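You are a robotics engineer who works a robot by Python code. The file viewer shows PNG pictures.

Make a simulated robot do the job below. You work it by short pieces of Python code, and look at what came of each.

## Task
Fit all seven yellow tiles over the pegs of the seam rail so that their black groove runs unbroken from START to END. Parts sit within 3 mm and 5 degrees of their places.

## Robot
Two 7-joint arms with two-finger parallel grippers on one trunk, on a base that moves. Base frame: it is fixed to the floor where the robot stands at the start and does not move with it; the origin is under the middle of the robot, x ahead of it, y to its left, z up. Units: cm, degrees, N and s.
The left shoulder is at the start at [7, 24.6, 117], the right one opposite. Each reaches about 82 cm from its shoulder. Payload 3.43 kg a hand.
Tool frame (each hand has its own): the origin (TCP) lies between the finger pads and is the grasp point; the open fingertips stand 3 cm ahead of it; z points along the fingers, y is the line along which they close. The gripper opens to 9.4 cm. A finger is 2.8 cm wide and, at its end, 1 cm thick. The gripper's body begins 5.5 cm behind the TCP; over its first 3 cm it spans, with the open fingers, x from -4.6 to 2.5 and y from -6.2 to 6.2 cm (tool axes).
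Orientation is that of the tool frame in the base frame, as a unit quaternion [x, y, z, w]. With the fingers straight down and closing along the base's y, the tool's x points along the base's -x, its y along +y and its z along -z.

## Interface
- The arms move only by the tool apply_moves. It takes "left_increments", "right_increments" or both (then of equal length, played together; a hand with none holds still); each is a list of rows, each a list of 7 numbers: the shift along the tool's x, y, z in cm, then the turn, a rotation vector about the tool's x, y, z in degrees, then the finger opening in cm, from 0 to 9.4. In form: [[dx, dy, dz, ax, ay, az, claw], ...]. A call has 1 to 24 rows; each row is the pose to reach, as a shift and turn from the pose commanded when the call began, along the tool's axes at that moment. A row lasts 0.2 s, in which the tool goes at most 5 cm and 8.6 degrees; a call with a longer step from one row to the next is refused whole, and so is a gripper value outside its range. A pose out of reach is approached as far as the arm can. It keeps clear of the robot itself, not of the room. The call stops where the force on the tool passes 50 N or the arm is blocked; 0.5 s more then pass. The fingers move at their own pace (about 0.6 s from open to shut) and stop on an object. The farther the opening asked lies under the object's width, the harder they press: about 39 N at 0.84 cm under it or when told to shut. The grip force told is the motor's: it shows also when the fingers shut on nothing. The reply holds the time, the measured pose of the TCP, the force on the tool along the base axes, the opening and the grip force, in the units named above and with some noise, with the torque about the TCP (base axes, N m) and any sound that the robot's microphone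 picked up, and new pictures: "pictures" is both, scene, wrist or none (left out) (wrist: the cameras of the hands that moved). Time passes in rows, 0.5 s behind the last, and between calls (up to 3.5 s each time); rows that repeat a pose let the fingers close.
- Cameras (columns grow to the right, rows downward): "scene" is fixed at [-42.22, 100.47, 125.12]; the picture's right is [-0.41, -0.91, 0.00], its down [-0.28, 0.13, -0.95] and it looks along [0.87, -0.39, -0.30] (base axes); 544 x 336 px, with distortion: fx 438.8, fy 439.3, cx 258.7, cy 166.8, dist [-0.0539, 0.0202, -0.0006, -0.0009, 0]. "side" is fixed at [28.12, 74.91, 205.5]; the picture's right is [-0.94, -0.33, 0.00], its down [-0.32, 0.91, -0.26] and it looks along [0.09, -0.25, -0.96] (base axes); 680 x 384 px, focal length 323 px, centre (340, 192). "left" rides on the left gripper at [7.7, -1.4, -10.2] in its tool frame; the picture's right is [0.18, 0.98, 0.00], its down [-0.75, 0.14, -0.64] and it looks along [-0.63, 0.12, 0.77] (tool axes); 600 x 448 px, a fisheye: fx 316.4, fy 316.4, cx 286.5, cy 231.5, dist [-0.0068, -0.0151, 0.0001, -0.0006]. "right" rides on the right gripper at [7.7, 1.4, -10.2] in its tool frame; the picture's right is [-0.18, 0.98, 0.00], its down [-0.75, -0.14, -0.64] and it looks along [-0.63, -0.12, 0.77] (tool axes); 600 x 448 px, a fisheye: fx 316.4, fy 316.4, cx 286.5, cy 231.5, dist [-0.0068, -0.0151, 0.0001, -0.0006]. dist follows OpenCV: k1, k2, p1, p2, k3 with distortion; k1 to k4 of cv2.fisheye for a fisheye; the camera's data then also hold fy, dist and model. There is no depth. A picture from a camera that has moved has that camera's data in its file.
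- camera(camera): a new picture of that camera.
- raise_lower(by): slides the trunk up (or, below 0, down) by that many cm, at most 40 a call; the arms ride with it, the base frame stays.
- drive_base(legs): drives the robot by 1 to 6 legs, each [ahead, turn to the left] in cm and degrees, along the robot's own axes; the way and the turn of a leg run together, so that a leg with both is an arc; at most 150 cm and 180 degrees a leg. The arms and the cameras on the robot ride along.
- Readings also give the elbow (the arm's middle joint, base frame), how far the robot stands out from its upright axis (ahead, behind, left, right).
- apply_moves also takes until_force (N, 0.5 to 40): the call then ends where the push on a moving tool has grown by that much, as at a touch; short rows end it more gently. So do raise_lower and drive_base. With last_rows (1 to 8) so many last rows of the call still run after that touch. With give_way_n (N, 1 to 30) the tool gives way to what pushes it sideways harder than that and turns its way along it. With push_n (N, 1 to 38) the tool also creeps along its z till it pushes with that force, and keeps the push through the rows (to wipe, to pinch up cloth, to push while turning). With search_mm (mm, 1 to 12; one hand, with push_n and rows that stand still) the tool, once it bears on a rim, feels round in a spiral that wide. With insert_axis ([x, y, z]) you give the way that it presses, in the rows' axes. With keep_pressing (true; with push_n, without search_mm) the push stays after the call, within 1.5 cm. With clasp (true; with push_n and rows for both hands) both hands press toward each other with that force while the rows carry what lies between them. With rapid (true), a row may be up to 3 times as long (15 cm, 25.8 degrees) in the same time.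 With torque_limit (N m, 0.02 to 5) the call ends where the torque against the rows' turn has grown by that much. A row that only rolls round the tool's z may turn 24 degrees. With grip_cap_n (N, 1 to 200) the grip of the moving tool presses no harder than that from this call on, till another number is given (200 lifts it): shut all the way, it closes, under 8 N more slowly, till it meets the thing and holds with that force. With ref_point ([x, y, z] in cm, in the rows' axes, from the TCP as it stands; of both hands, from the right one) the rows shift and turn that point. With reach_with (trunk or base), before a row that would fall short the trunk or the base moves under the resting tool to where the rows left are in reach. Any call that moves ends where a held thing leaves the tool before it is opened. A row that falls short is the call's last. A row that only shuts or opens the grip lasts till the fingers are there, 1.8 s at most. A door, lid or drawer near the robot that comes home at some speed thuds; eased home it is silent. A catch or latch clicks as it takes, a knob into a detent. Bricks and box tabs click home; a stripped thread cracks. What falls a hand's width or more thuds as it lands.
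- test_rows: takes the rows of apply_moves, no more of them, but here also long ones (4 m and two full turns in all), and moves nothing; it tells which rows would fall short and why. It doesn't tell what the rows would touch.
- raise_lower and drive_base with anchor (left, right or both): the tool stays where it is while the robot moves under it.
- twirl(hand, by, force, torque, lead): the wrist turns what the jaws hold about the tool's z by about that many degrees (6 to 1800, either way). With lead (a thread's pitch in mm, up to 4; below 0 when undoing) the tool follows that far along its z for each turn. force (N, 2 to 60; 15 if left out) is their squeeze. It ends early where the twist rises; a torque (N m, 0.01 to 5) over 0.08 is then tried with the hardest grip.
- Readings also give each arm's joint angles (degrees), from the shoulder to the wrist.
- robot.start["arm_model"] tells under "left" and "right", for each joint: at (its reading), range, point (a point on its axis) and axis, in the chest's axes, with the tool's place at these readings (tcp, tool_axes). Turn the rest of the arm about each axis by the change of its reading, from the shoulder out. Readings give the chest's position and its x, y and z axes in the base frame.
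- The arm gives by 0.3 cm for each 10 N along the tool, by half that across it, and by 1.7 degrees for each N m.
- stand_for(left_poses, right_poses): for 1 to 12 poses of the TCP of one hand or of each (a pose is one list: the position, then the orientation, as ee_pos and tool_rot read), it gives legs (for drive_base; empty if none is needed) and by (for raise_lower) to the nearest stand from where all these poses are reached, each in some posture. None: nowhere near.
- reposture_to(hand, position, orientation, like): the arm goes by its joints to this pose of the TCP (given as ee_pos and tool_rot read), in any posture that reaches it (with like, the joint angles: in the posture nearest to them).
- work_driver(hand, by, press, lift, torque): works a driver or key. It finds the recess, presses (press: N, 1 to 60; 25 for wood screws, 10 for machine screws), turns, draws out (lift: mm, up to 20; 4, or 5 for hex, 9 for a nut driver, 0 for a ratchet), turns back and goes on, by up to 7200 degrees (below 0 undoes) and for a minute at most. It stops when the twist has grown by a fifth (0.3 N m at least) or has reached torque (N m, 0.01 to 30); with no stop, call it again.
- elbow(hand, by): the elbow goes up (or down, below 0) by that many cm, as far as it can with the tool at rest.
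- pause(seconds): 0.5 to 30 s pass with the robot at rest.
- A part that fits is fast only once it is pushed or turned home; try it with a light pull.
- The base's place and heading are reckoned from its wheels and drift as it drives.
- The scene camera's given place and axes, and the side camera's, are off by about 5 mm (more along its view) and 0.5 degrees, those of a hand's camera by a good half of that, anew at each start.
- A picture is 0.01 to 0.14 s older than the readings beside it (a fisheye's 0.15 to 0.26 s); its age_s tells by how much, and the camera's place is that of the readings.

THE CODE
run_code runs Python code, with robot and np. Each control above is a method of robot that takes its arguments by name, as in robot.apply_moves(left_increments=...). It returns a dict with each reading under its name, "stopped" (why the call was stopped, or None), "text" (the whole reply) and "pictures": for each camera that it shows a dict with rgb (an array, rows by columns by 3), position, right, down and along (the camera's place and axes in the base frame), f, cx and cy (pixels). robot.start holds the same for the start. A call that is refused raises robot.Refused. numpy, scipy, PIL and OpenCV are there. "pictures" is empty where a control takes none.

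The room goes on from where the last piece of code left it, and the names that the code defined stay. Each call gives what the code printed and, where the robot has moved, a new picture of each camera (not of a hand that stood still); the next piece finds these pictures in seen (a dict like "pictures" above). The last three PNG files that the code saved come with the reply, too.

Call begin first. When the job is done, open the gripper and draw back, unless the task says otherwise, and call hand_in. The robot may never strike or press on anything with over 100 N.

Request:
begin()

```text
The code runs in /workdir/runs/start0.
t: 0.0
left_ee_pos: [39.13, 43.89, 114.55]
left_tool_rot: [0.0, 1.0, 0.0, 0.0]
left_contact_force: [-1.5, -0.8, 0.2]
left_wrist_torque: [0.01, 0.02, 0.02]
left_width: 9.39
left_finger_force: 0.1
left_joint angles: [169.1, -5.6, -36.8, 109.8, 33.8, -76.9, -19.3]
left_elbow: [14.44, 23.64, 145.14]
right_ee_pos: [52.91, -36.25, 110.19]
right_tool_rot: [0.0, 1.0, 0.0, 0.001]
right_contact_force: [-0.2, 1.4, -0.1]
right_wrist_torque: [-0.04, -0.01, 0.01]
right_width: 9.4
right_finger_force: 0.0
right_joint angles: [152.5, 3.3, -15.7, 88.9, 25.9, -75.3, 3.5]
right_elbow: [22.96, -27.13, 141.49]
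trunk travel left (down, up): [-75.0, 9.0]
robot x, y, heading: [-0.14, -0.03, 0.0]
stands out: [57.6, 27.2, 50.0, 42.5]
chest position: [-0.03, -0.0, 116.93]
chest axes: [[1.0, 0.0, -0.0001], [0.0, 1.0, 0.0], [0.0001, 0.0, 1.0]]
at 0 s; pictures: scene, right, left, side
```

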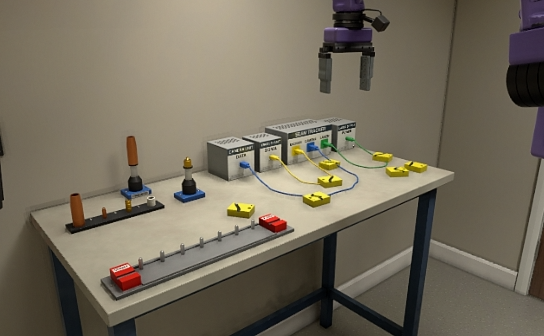

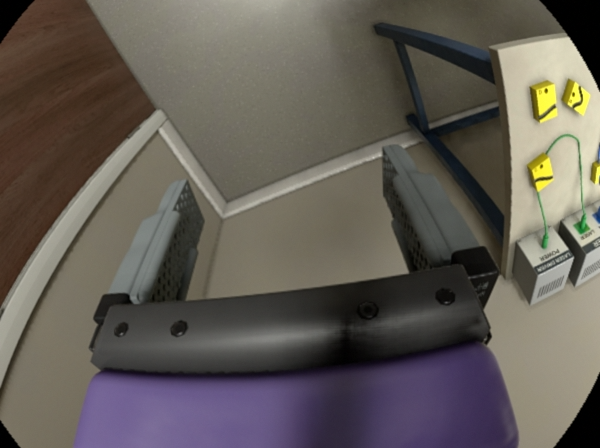

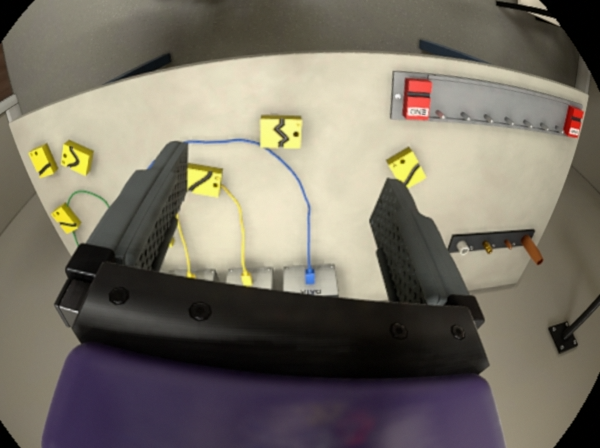

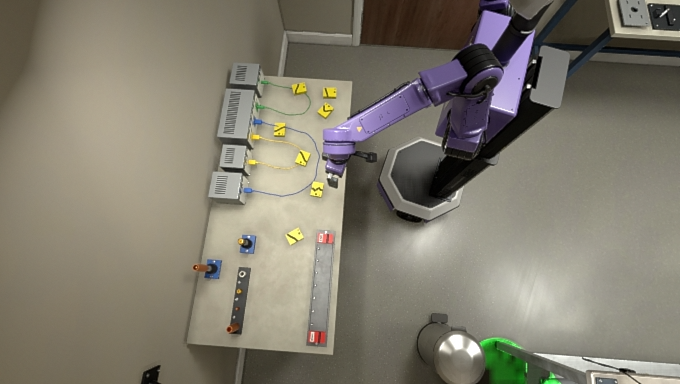

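```python
import numpy as np, cv2, os
from PIL import Image
from scipy.spatial.transform import Rotation as R
s=robot.start
print(s.keys())
for k,p in s['pictures'].items():
    print(k,{a:(b if a!='rgb' else b.shape) for a,b in p.items()})
print(s['arm_model'])
def save(img,name,scale=2,crop=None):
    if crop is not None:
        x0,y0,x1,y1=crop; img=img[y0:y1,x0:x1]
    im=Image.fromarray(np.ascontiguousarray(img)); im=im.resize((int(im.width*scale),int(im.height*scale)),Image.BICUBIC); im.save(name)
save(s['pictures']['side']['rgb'],'side.png',4,(170,40,420,370))
save(s['pictures']['scene']['rgb'],'scene.png',3,(20,90,480,336))
save(s['pictures']['left']['rgb'],'left.png',2.5)
```

```text
dict_keys(['stopped', 'text', 't', 'left_ee_pos', 'left_tool_rot', 'left_contact_force', 'left_wrist_torque', 'left_width', 'left_finger_force', 'left_joint angles', 'left_elbow', 'right_ee_pos', 'right_tool_rot', 'right_contact_force', 'right_wrist_torque', 'right_width', 'right_finger_force', 'right_joint angles', 'right_elbow', 'trunk travel left (down, up)', 'robot x, y, heading', 'stands out', 'chest position', 'chest axes', 'pictures', 'arm_model'])
scene {'position': array([-42.22, 100.47, 125.12]), 'right': array([-0.4116, -0.9114,  0.    ]), 'down': array([-0.2771,  0.1252, -0.9526]), 'along': array([ 0.8682, -0.3921, -0.3041]), 'f': 438.8, 'cx': 258.7, 'cy': 166.8, 'fy': 439.3, 'dist': array([-0.0539,  0.0202, -0.0006, -0.0009,  0.    ]), 'model': 'radial', 'age_s': 0.117, 'rgb': (336, 544, 3)}
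right {'position': array([ 44.98, -34.84, 120.19]), 'right': array([ 0.184 ,  0.9829, -0.0013]), 'down': array([ 0.7549, -0.1404,  0.6407]), 'along': array([ 0.6295, -0.1189, -0.7678]), 'f': 316.4, 'cx': 286.5, 'cy': 231.5, 'fy': 316.4, 'dist': array([-0.0068, -0.0151,  0.0001, -0.0006]), 'model': 'fisheye', 'age_s': 0.159, 'rgb': (448, 600, 3)}
left {'position': array([ 31.22,  42.11, 124.8 ]), 'right': array([-0.1839,  0.983 ,  0.    ]), 'down': array([0.7534, 0.141 , 0.6423]), 'along': array([ 0.6313,  0.118 , -0.7664]), 'f': 316.4, 'cx': 286.5, 'cy': 231.5, 'fy': 316.4, 'dist': array([-0.0068, -0.0151,  0.0001, -0.0006]), 'model': 'fisheye', 'age_s': 0.175, 'rgb': (448, 600, 3)}
side {'position': array([ 28.12,  74.91, 205.5 ]), 'right': array([-0.9437, -0.3309,  0.    ]), 'down': array([-0.3192,  0.9103, -0.2637]), 'along': array([ 0.0872, -0.2488, -0.9646]), 'f': 322.8, 'cx': 340.0, 'cy': 192.0, 'age_s': 0.121, 'rgb': (384, 680, 3)}
{'left': {'at': [169.09, -5.62, -36.83, 109.85, 33.78, -76.9, -19.25], 'range': [[-66.0, 170.0], [-23.0, 147.0], [-147.0, 147.0], [2.0, 144.0], [-164.0, 164.0], [-164.0, 164.0], [-172.0, 172.0]], 'point': [[6.99, 17.71, 0.01], [6.99, 24.63, 0.01], [8.62, 23.78, 8.5], [14.8, 23.56, 28.02], [23.47, 30.25, 26.16], [39.07, 43.77, 16.61], [39.07, 43.77, 11.11]], 'axis': [[0.0, -1.0, 0.0], [-0.9819, 0.0, 0.1892], [-0.1883, 0.098, -0.9772], [-0.5738, 0.7966, 0.1904], [-0.6858, -0.5944, 0.42], [0.2855, -0.8174, 0.5003], [-0.0002, 0.0, 1.0]], 'slides': [False, False, False, False, False, False, False], 'tcp': [39.07, 43.77, -2.39], 'tool_axes': [[-1.0, -0.0001, -0.0002], [-0.0001, 1.0, 0.0], [0.0002, 0.0, -1.0]]}, 'right': {'at': [152.5, 3.33, -15.68, 88.86, 25.89, -75.27, 3.53], 'range': [[-66.0, 170.0], [-23.0, 147.0], [-147.0, 147.0], [2.0, 144.0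], [-164.0, 164.0], [-164.0, 164.0], [-172.0, 172.0]], 'point': [[6.99, -17.71, 0.01], [6.99, -24.63, 0.01], [10.99, -25.13, 7.7], [22.84, -27.11, 24.29], [33.32, -30.17, 22.22], [52.78, -36.33, 12.2], [52.78, -36.33, 6.7]], 'axis': [[0.0, -1.0, 0.0], [0.887, 0.0, -0.4617], [0.4609, -0.0582, 0.8855], [0.2655, 0.9612, -0.0751], [0.8558, -0.2708, -0.4407], [0.0533, -0.8642, -0.5002], [0.0002, 0.0001, -1.0]], 'slides': [False, False, False, False, False, False, False], 'tcp': [52.79, -36.33, -6.8], 'tool_axes': [[-1.0, 0.0002, -0.0002], [0.0002, 1.0, 0.0001], [0.0002, 0.0001, -1.0]]}}
at 0 s; pictures: side.png, scene.png, left.png
```

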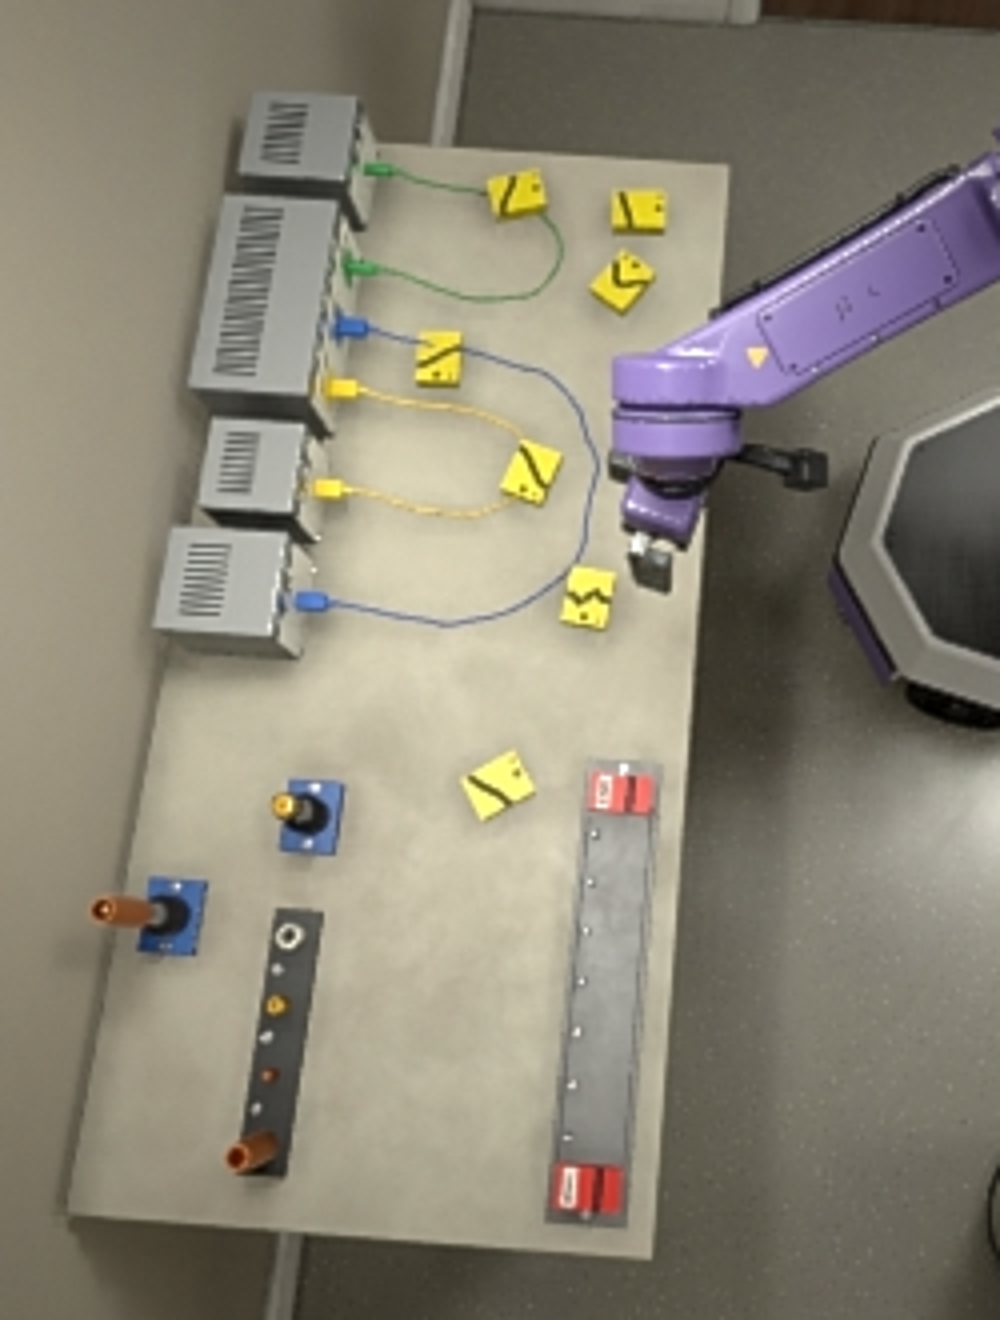

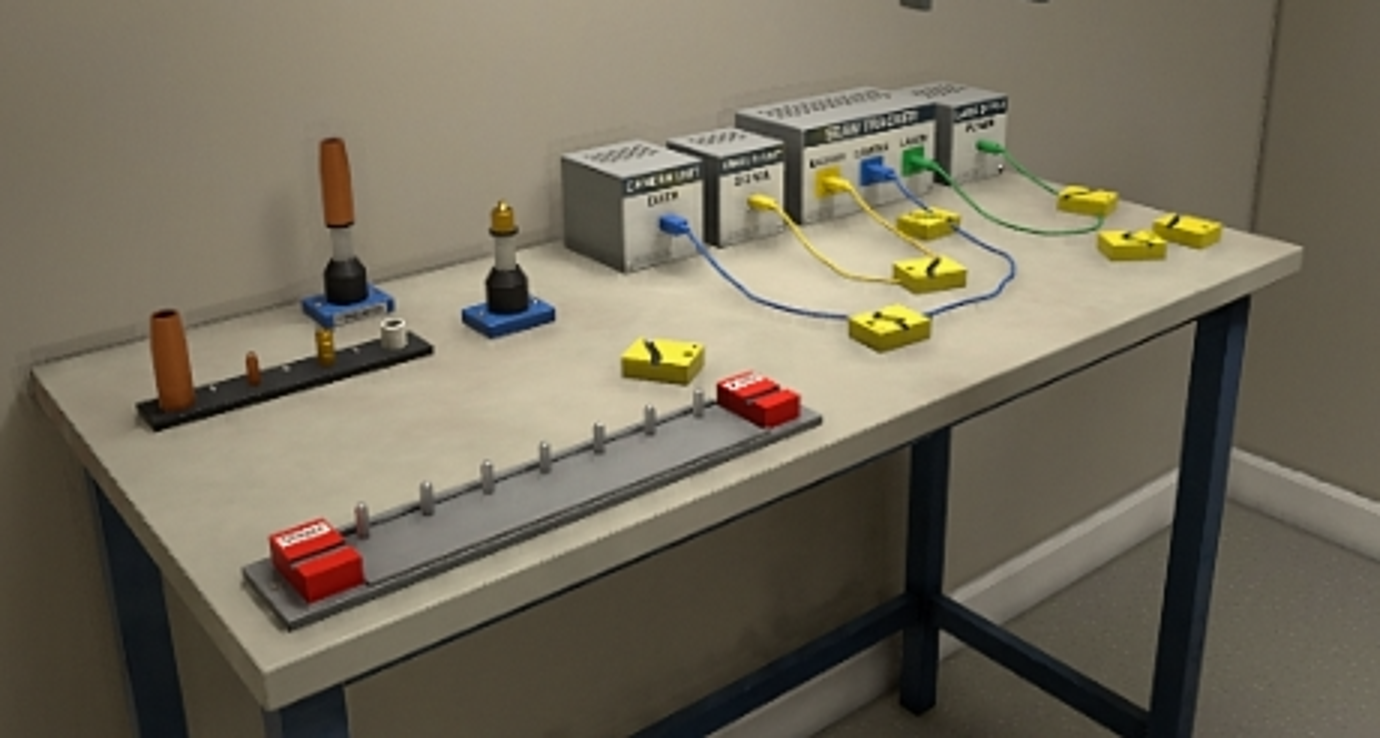

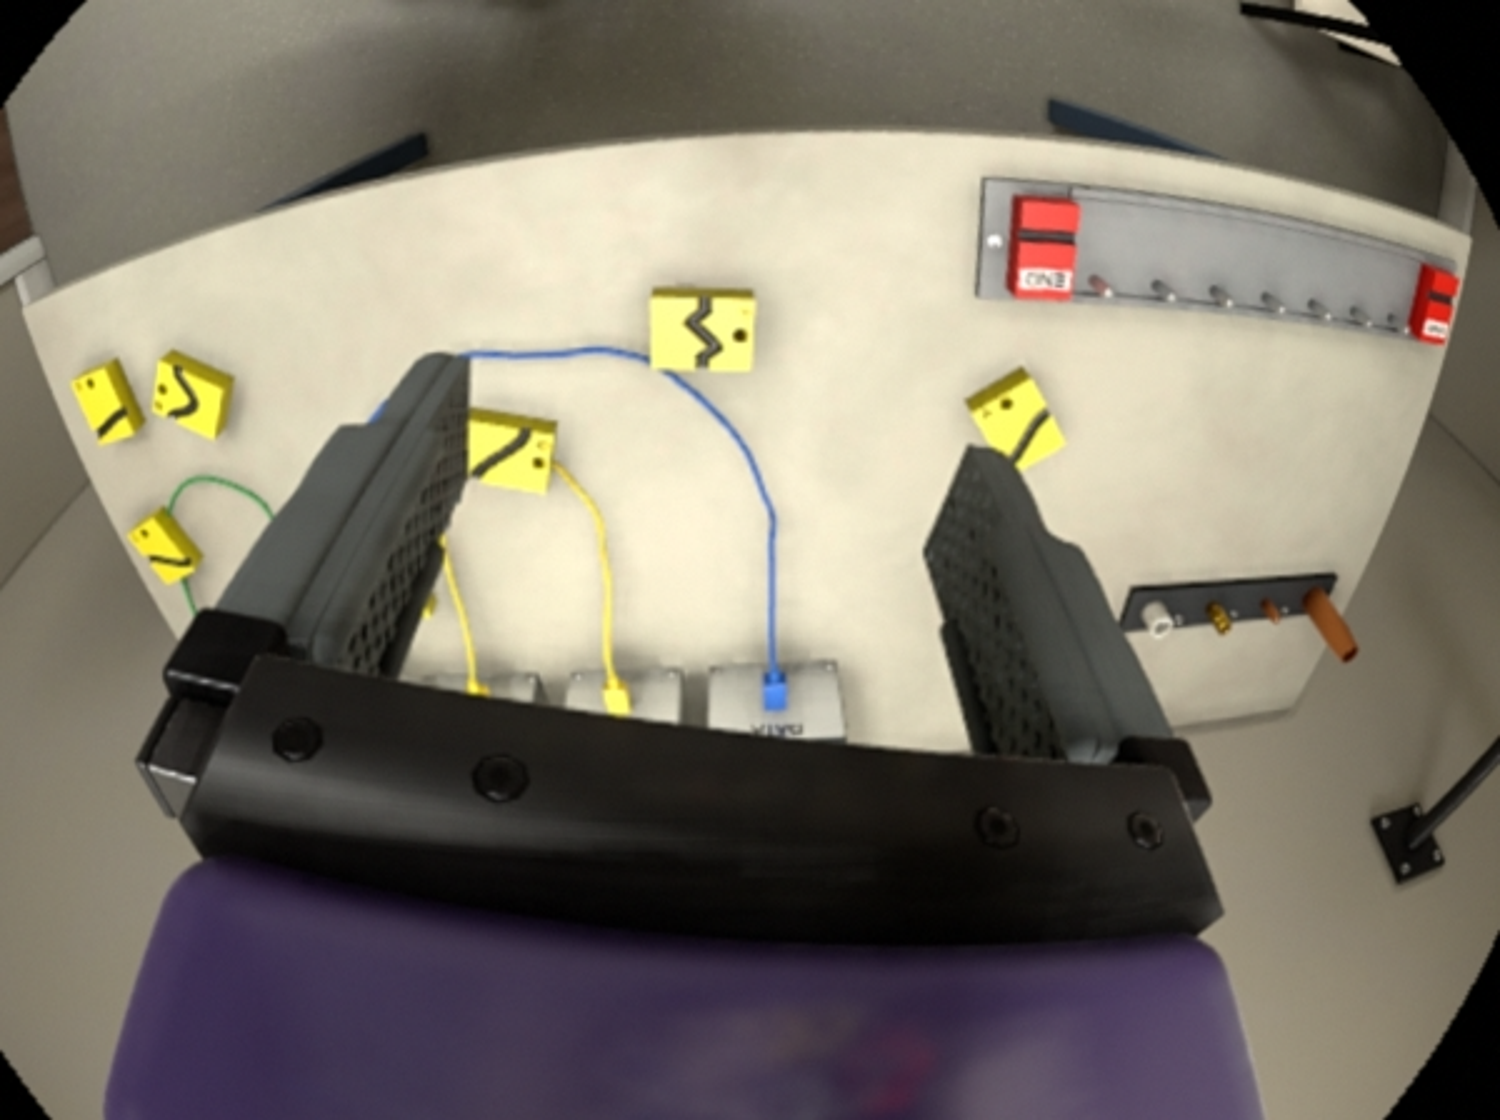

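```python
def Kof(p): return np.array([[p['f'],0,p['cx']],[0,p.get('fy',p['f']),p['cy']],[0,0,1.]])
def Rof(p): return np.stack([p['right'],p['down'],p['along']],1)
def ray(p,uv):
    uv=np.array(uv,float).reshape(-1,1,2); K=Kof(p)
    if p.get('model')=='fisheye':
        d=np.array(p['dist'],float)
        x=(uv[:,0,0]-p['cx'])/p['f']; y=(uv[:,0,1]-p['cy'])/p['fy']
        rd=np.hypot(x,y); th=rd.copy()
        for _ in range(20):
            t2=th*th; f=th*(1+d[0]*t2+d[1]*t2**2+d[2]*t2**3+d[3]*t2**4)-rd
            df=1+3*d[0]*t2+5*d[1]*t2**2+7*d[2]*t2**3+9*d[3]*t2**4
            th-=f/df
        sc=np.sin(th)/np.maximum(rd,1e-9)
        v=np.stack([x*sc,y*sc,np.cos(th)],1)
    else:
        d=np.array(p.get('dist',np.zeros(5)),float)
        n=cv2.undistortPoints(uv,K,d).reshape(-1,2)
        v=np.c_[n,np.ones(len(n))]; v/=np.linalg.norm(v,axis=1)[:,None]
    return v@Rof(p).T
def proj(p,P):
    P=np.array(P,float).reshape(-1,3); c=(P-p['position'])@Rof(p)
    if p.get('model')=='fisheye':
        d=p['dist']; r=np.hypot(c[:,0],c[:,1]); th=np.arctan2(r,c[:,2]); t2=th*th
        rd=th*(1+d[0]*t2+d[1]*t2**2+d[2]*t2**3+d[3]*t2**4); sc=rd/np.maximum(r,1e-9)
        return np.stack([p['cx']+p['f']*c[:,0]*sc,p['cy']+p['fy']*c[:,1]*sc],1)
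    d=np.array(p.get('dist',np.zeros(5)),float)
    x=c[:,0]/c[:,2];y=c[:,1]/c[:,2];r2=x*x+y*y
    k=1+d[0]*r2+d[1]*r2**2+d[4]*r2**3
    xd=x*k+2*d[2]*x*y+d[3]*(r2+2*x*x); yd=y*k+d[2]*(r2+2*y*y)+2*d[3]*x*y
    return np.stack([p['cx']+p['f']*xd,p['cy']+p.get('fy',p['f'])*yd],1)
def onz(p,uv,z):
    v=ray(p,uv); t=(z-p['position'][2])/v[:,2]; return p['position']+v*t[:,None]
def tri(obs):
    A=np.zeros((3,3));b=np.zeros(3);L=[]
    for p,uv in obs:
        v=ray(p,uv)[0]; M=np.eye(3)-np.outer(v,v); A+=M;b+=M@p['position'];L.append((M,p['position']))
    X=np.linalg.solve(A,b); return X,[np.linalg.norm(M@(X-o)) for M,o in L]
def ortho(p,z,x0,x1,y0,y1,ppc=20):
    # picture: up = +x, left = +y
    H=int((x1-x0)*ppc);W=int((y1-y0)*ppc)
    xs=x1-(np.arange(H)+.5)/ppc; ys=y1-(np.arange(W)+.5)/ppc
    X,Y=np.meshgrid(xs,ys,indexing='ij'); uv=proj(p,np.stack([X.ravel(),Y.ravel(),np.full(X.size,z)],1))
    return cv2.remap(p['rgb'],uv[:,0].reshape(H,W).astype(np.float32),uv[:,1].reshape(H,W).astype(np.float32),cv2.INTER_CUBIC)
def grid(img,x0,x1,y0,y1,ppc,step=5):
    img=img.copy()
    for x in np.arange(np.ceil(x0/step)*step,x1,step):
        r=int((x1-x)*ppc); cv2.line(img,(0,r),(img.shape[1],r),(0,200,255),1); cv2.putText(img,f'{x:g}',(2,r-2),0,0.45,(255,0,255),1)
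    for y in np.arange(np.ceil(y0/step)*step,y1,step):
        c=int((y1-y)*ppc); cv2.line(img,(c,0),(c,img.shape[0]),(0,200,255),1); cv2.putText(img,f'{y:g}',(c+2,12),0,0.45,(255,0,255),1)
    return img
np.set_printoptions(precision=2,suppress=True,linewidth=160)
P=s['pictures']
def sd(u,v): return (170+(u+.5)/4-.5,40+(v+.5)/4-.5)
def sc(u,v): return (20+(u+.5)/3-.5,90+(v+.5)/3-.5)
def lf(u,v): return ((u+.5)/2.5-.5,(v+.5)/2.5-.5)
print('corner near-left',tri([(P['side'],sd(652,1258)),(P['scene'],sc(268,675)),(P['left'],lf(1471,240))]))
print('corner near-right',tri([(P['side'],sd(729,165)),(P['scene'],sc(1302,245)),(P['left'],lf(24,305))]))
print('corner far-left',tri([(P['side'],sd(68,1212)),(P['scene'],sc(30,368))]))
print('zig tile',tri([(P['side'],sd(588,597)),(P['scene'],sc(890,318)),(P['left'],lf(702,333))]))
print('peg7 top',tri([(P['side'],sd(594,833)),(P['scene'],sc(699,393)),(P['left'],lf(1107,291))]))
```

```text
corner near-left (array([22.25, 98.82, 81.61]), [np.float64(0.4758340560936006), np.float64(1.0115928317600948), np.float64(0.6123259112975094)])
corner near-right (array([50.11, -6.83, 82.3 ]), [np.float64(1.148733239895256), np.float64(0.9749809937201435), np.float64(0.43975178036553375)])
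corner far-left (array([ 72.09, 112.21,  81.58]), [np.float64(0.6379420024301753), np.float64(0.6379420024301764)])
zig tile (array([47.8 , 44.46, 83.68]), [np.float64(0.939624399617776), np.float64(0.8399862690455113), np.float64(0.10585558459330037)])
peg7 top (array([39.3 , 66.01, 84.49]), [np.float64(0.7229363524558856), np.float64(0.823605214626199), np.float64(0.12184927223180825)])
at 0 s; pictures: none, as the robot has not moved
```

```python
img=grid(ortho(P['side'],82,-30,110,-40,130,7),-30,110,-40,130,7,10); save(img,'map.png',1)
img=grid(ortho(P['left'],82,15,85,-10,110,11),15,85,-10,110,11,10); save(img,'map2.png',1)
save(P['side']['rgb'],'side.png',2)
```

```text
at 0 s; pictures: map.png, map2.png, side.png
```

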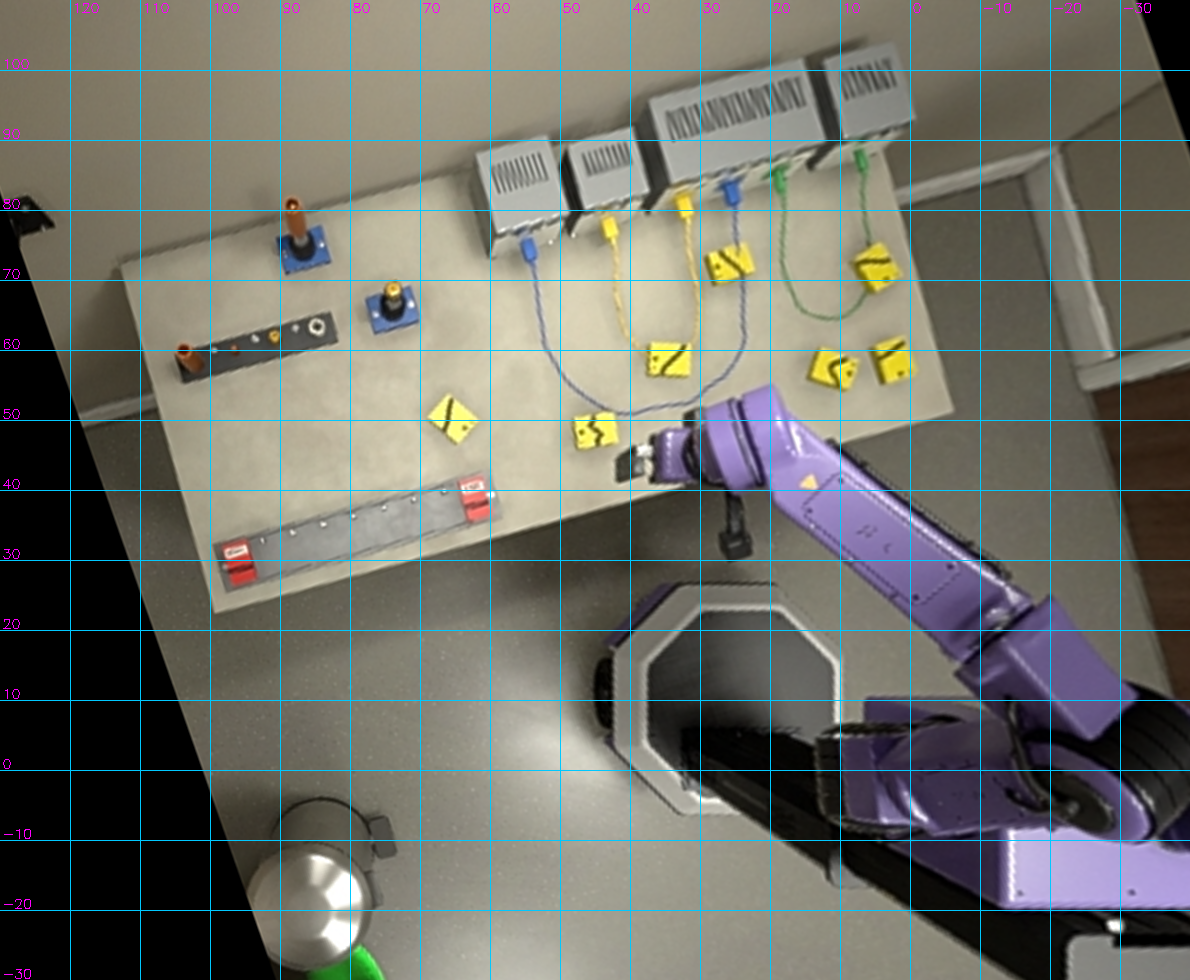

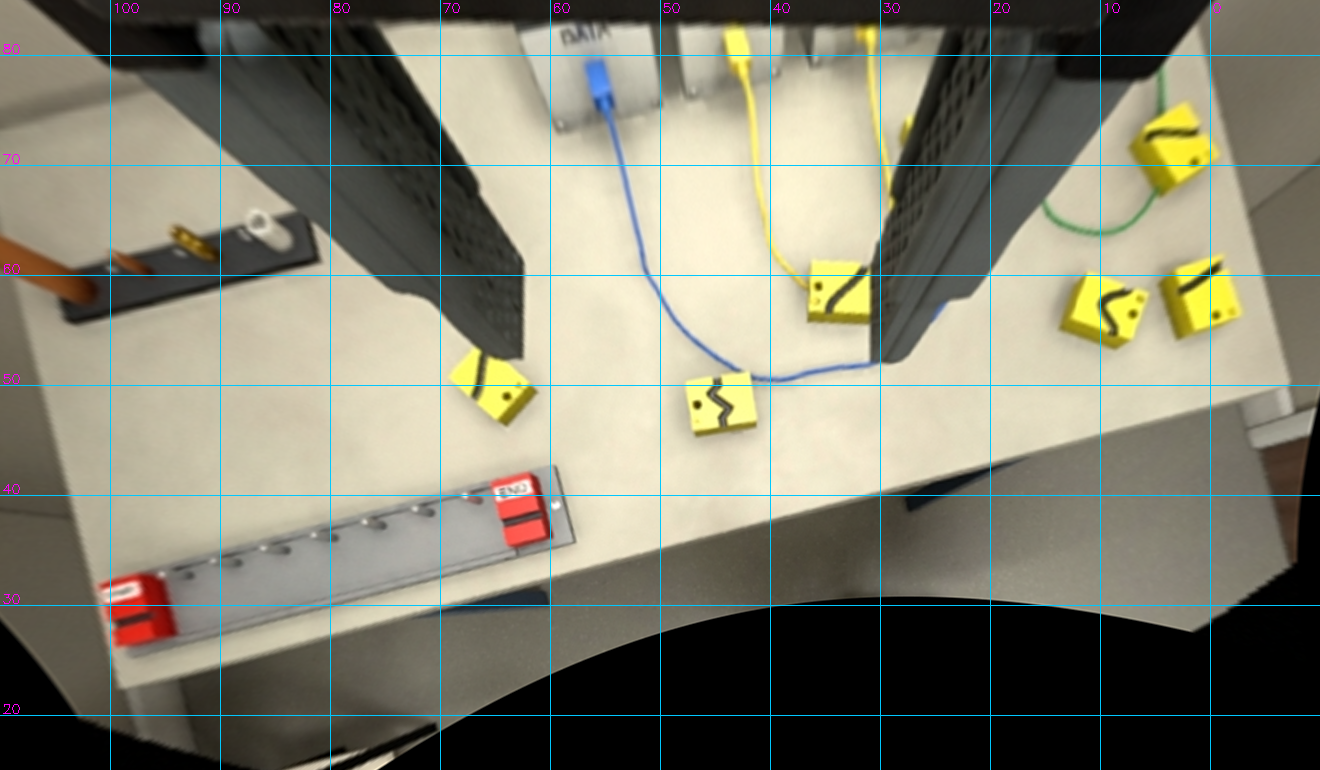

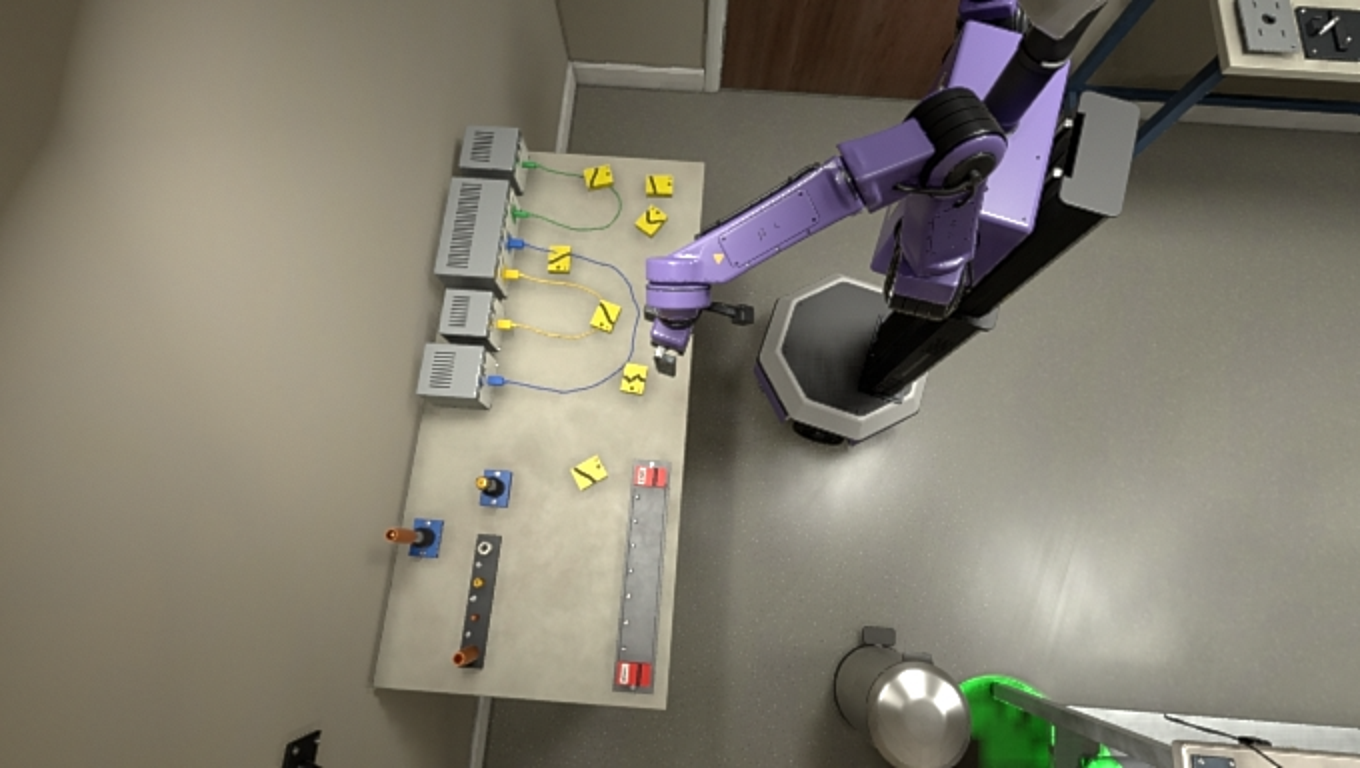

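```python
import pickle
last=dict(s)
def upd(r):
    global last
    for k,v in r.items():
        if k!='pictures': last[k]=v
    return r
def pose(h): return np.array(last[h+'_ee_pos'],float), R.from_quat(last[h+'_tool_rot'])
R0=R.from_quat([0,1,0,0])
def Rt(yaw,tilt=0,roll=0):
    # yaw: heading of the camera's view; tilt>0 turns the camera's view further down (fingers swing back)
    return R.from_euler('z',yaw,degrees=True)*R.from_euler('y',tilt,degrees=True)*R.from_euler('x',roll,degrees=True)*R0
def yawof(Rr):
    m=Rr.as_matrix(); return np.degrees(np.arctan2(m[1,1],m[0,1]))-90
claw={'left':9.4,'right':9.4}
def rows_to(h,p1,R1,c=None,step=3.0,astep=7.0,start=None,ease=True,minrows=1):
    p0,Ra=pose(h) if start is None else start
    c=claw[h] if c is None else c
    d=Ra.inv().apply(np.array(p1,float)-p0); rv=(Ra.inv()*R1).as_rotvec(degrees=True)
    n=max(minrows,int(np.ceil(max(np.linalg.norm(d)/step,np.linalg.norm(rv)/astep))))
    return [list(d*(i/n))+list(rv*(i/n))+[c] for i in range(1,n+1)]
def brief(r,h):
    p,Rr=pose(h); z=Rr.as_matrix()[:,2]
    print(f"t={r['t']} {h} pos {p} yaw {(yawof(Rr)+180)%360-180:.1f} z-ax {np.round(z,3).tolist()} F {r[h+'_contact_force']} T {r[h+'_wrist_torque']} w {r[h+'_width']} g {r[h+'_finger_force']} J {r[h+'_joint angles']} stop {r['stopped']}")
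    for l in r['text'].split('\n'):
        if not any(l.startswith(k) for k in ('t:','left_','right_','trunk travel','robot x','stands out','chest ')): print('   |',l)
def goto(h,p1,R1=None,c=None,step=3.0,astep=7.0,quiet=False,hold=0,**kw):
    if R1 is None: R1=pose(h)[1]
    if c is not None: claw[h]=c
    for it in range(6):
        rows=rows_to(h,p1,R1,step=step,astep=astep)
        more=len(rows)>24-hold
        rows=rows[:24-hold]
        if not more: rows+= [rows[-1]]*hold
        r=upd(robot.apply_moves(**{h+'_increments':[[float(x) for x in q] for q in rows]},**kw))
        if r['stopped'] or not more: break
    if not quiet or r['stopped']: brief(r,h)
    return r
def test(h,p1,R1):
    rows=rows_to(h,p1,R1,step=8,astep=15)[:24]
    r=robot.test_rows(**{h+'_increments':[[float(x) for x in q] for q in rows]}); print(r['text']); return r
views={}
def snap(name,h='left',wait=True):
    if wait: upd(robot.pause(seconds=0.5))
    r=robot.camera(camera=h); upd(r); p=r['pictures'][h]; p=dict(p)
    if h in('left','right'): p['tcp']=pose(h)
    p['base']=last['robot x, y, heading']
    views[name]=p; return p
test('left',[52,38,100],Rt(0,10))
```

```text
every row is in reach
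at 0 s; pictures: scene, side
```

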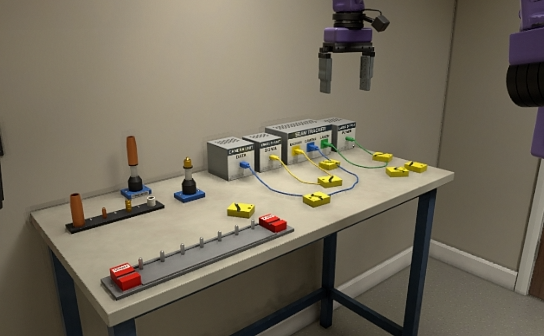

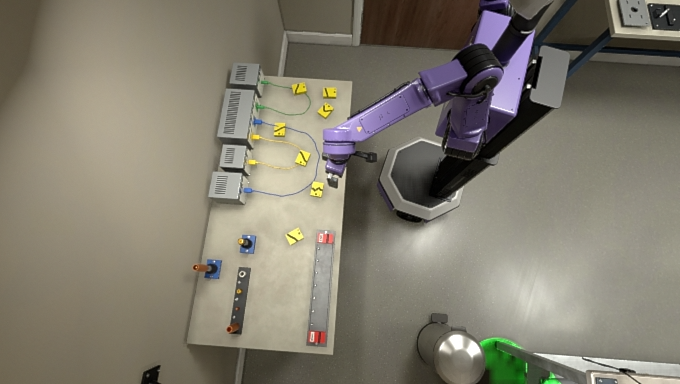

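```python
goto('left',[45,43,97],Rt(0,0))
p=snap('B1'); save(p['rgb'],'a.png',2)
goto('left',[54,33,97],Rt(0,0))
p=snap('C1'); save(p['rgb'],'b.png',2)
goto('left',[64,24,98],Rt(0,0))
p=snap('D1'); save(p['rgb'],'c.png',2)
```

```text
t=2.1 left pos [45.01 42.85 97.01] yaw 0.0 z-ax [0.0, 0.0, -1.0] F [-0.4, 0.6, -0.7] T [-0.01, 0.02, 0.01] w 9.39 g 0.0 J [143.6, 1.5, -29.4, 106.8, 36.8, -49.5, -30.1] stop None
   | left joints allow a turn about the tool's z of: [220.0, -210.0]
t=4.3 left pos [53.98 33.07 97.12] yaw 0.0 z-ax [-0.002, 0.0, -1.0] F [1.0, -0.2, -0.9] T [-0.02, -0.01, -0.02] w 9.39 g 0.0 J [135.6, -8.1, -20.5, 91.7, 41.8, -58.6, -11.5] stop None
   | left joints allow a turn about the tool's z of: [220.0, -100.0]
t=6.4 left pos [64.1  23.98 97.99] yaw 0.0 z-ax [-0.002, 0.0, -1.0] F [-0.2, 0.7, 0.1] T [0.0, 0.02, 0.0] w 9.39 g 0.1 J [120.6, -11.0, -16.7, 59.6, 43.4, -75.9, 11.9] stop None
   | left joints allow a turn about the tool's z of: [220.0, -160.0]
at 7 s; pictures: scene, left, side, a.png, b.png, c.png
```

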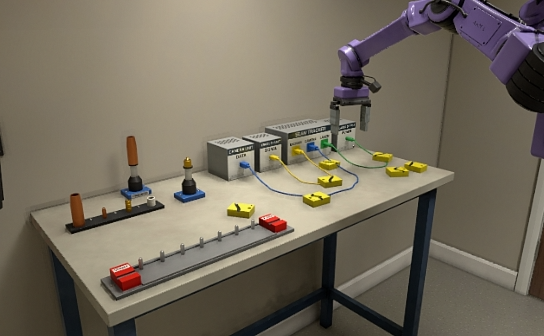

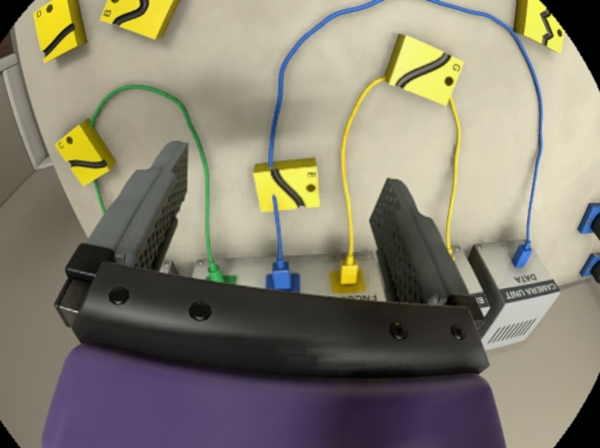

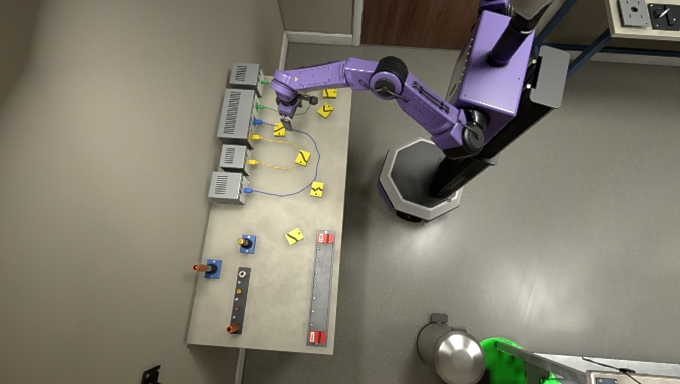

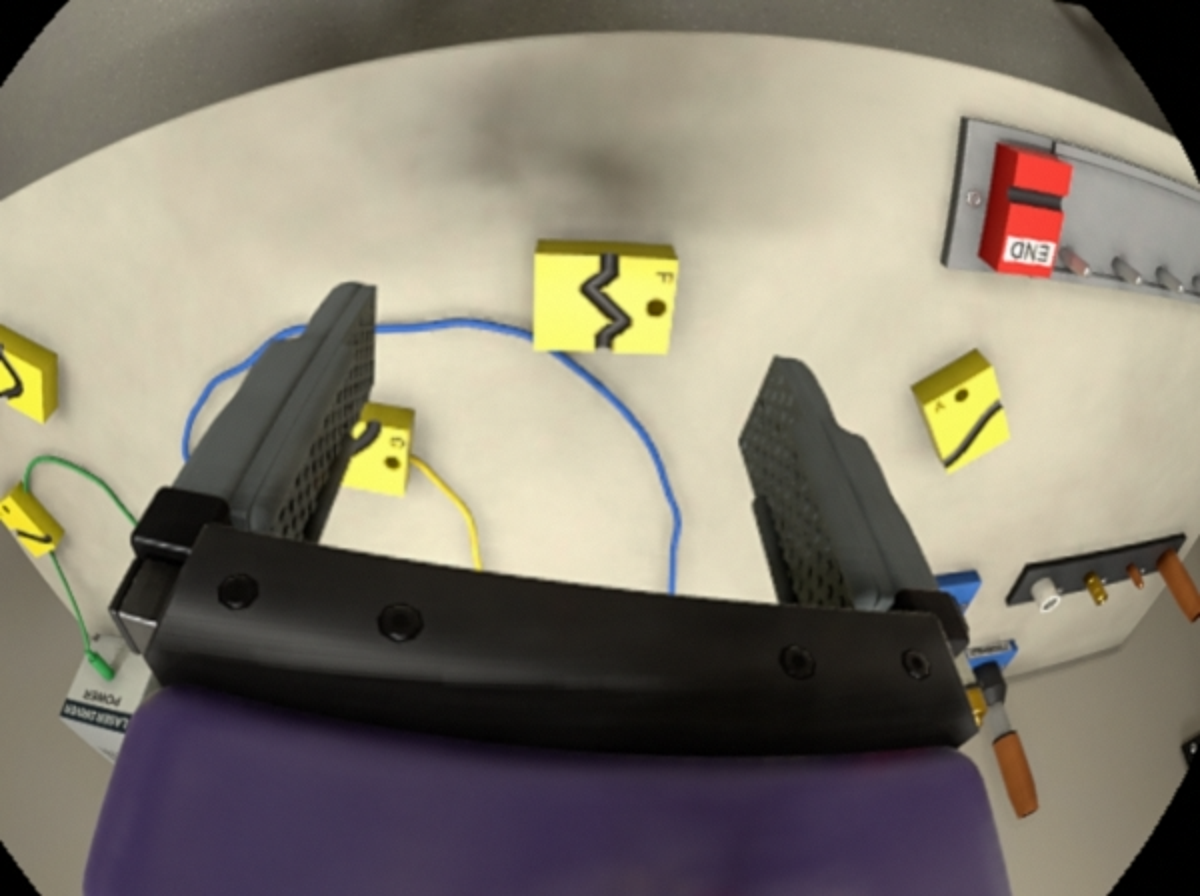

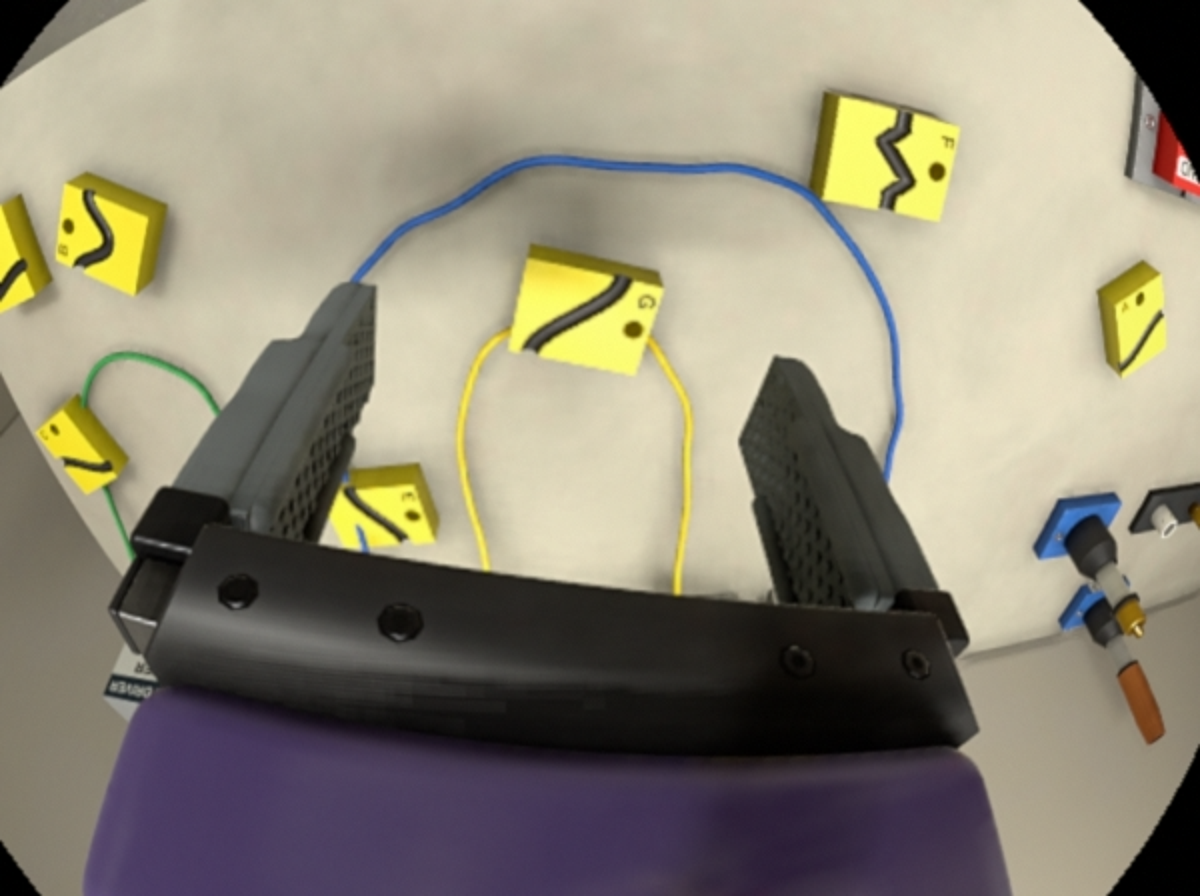

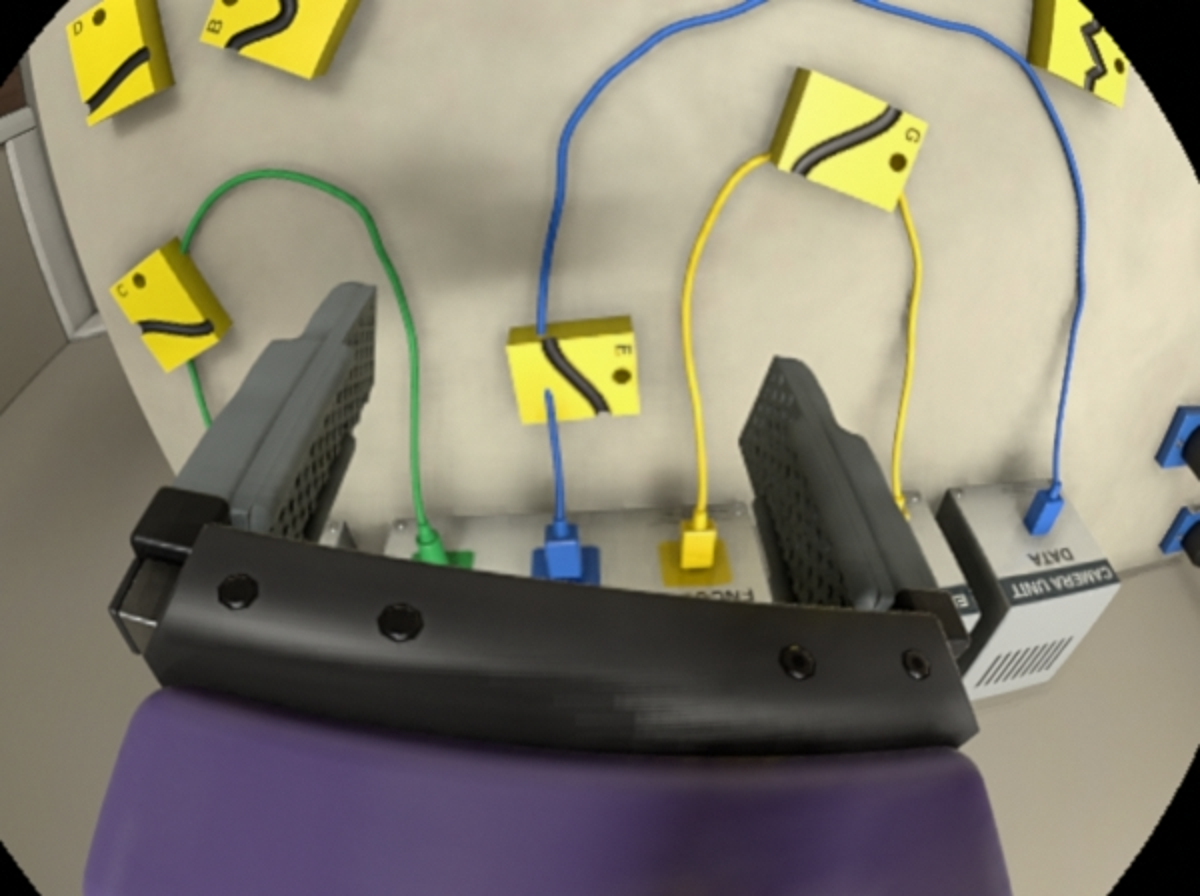

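```python
goto('left',[66,22,94],Rt(10,0))
p=snap('E2'); save(p['rgb'],'a.png',2)
goto('left',[60,12,97],Rt(-35,0))
p=snap('CC1'); save(p['rgb'],'b.png',2)
goto('left',[54,9,96],Rt(-35,0))
p=snap('BD1'); save(p['rgb'],'c.png',2)
```

```text
t=7.9 left pos [65.75 21.9  94.13] yaw 10.0 z-ax [-0.002, 0.002, -1.0] F [1.0, 0.5, -0.6] T [0.01, 0.0, -0.01] w 9.39 g 0.1 J [111.9, -11.8, -17.7, 50.3, 44.5, -76.4, 25.3] stop None
   | left joints allow a turn about the tool's z of: [230.0, -150.0]
t=10.5 left pos [59.85 12.18 96.74] yaw -34.8 z-ax [0.002, -0.001, -1.0] F [0.0, -0.5, 0.1] T [0.02, 0.0, -0.01] w 9.39 g 0.0 J [128.3, -13.8, 3.9, 71.3, 24.4, -65.6, -7.4] stop None
   | left joints allow a turn about the tool's z of: [210.0, -50.0]
t=12.1 left pos [54.18  9.17 96.25] yaw -34.8 z-ax [0.0, 0.0, -1.0] F [-0.9, -0.4, 0.1] T [0.02, 0.01, 0.01] w 9.39 g 0.1 J [136.2, -12.7, 13.1, 86.4, 14.8, -56.1, -1.6] stop None
   | left joints allow a turn about the tool's z of: [220.0, -20.0]
at 13 s; pictures: scene, left, side, a.png, b.png, c.png
```

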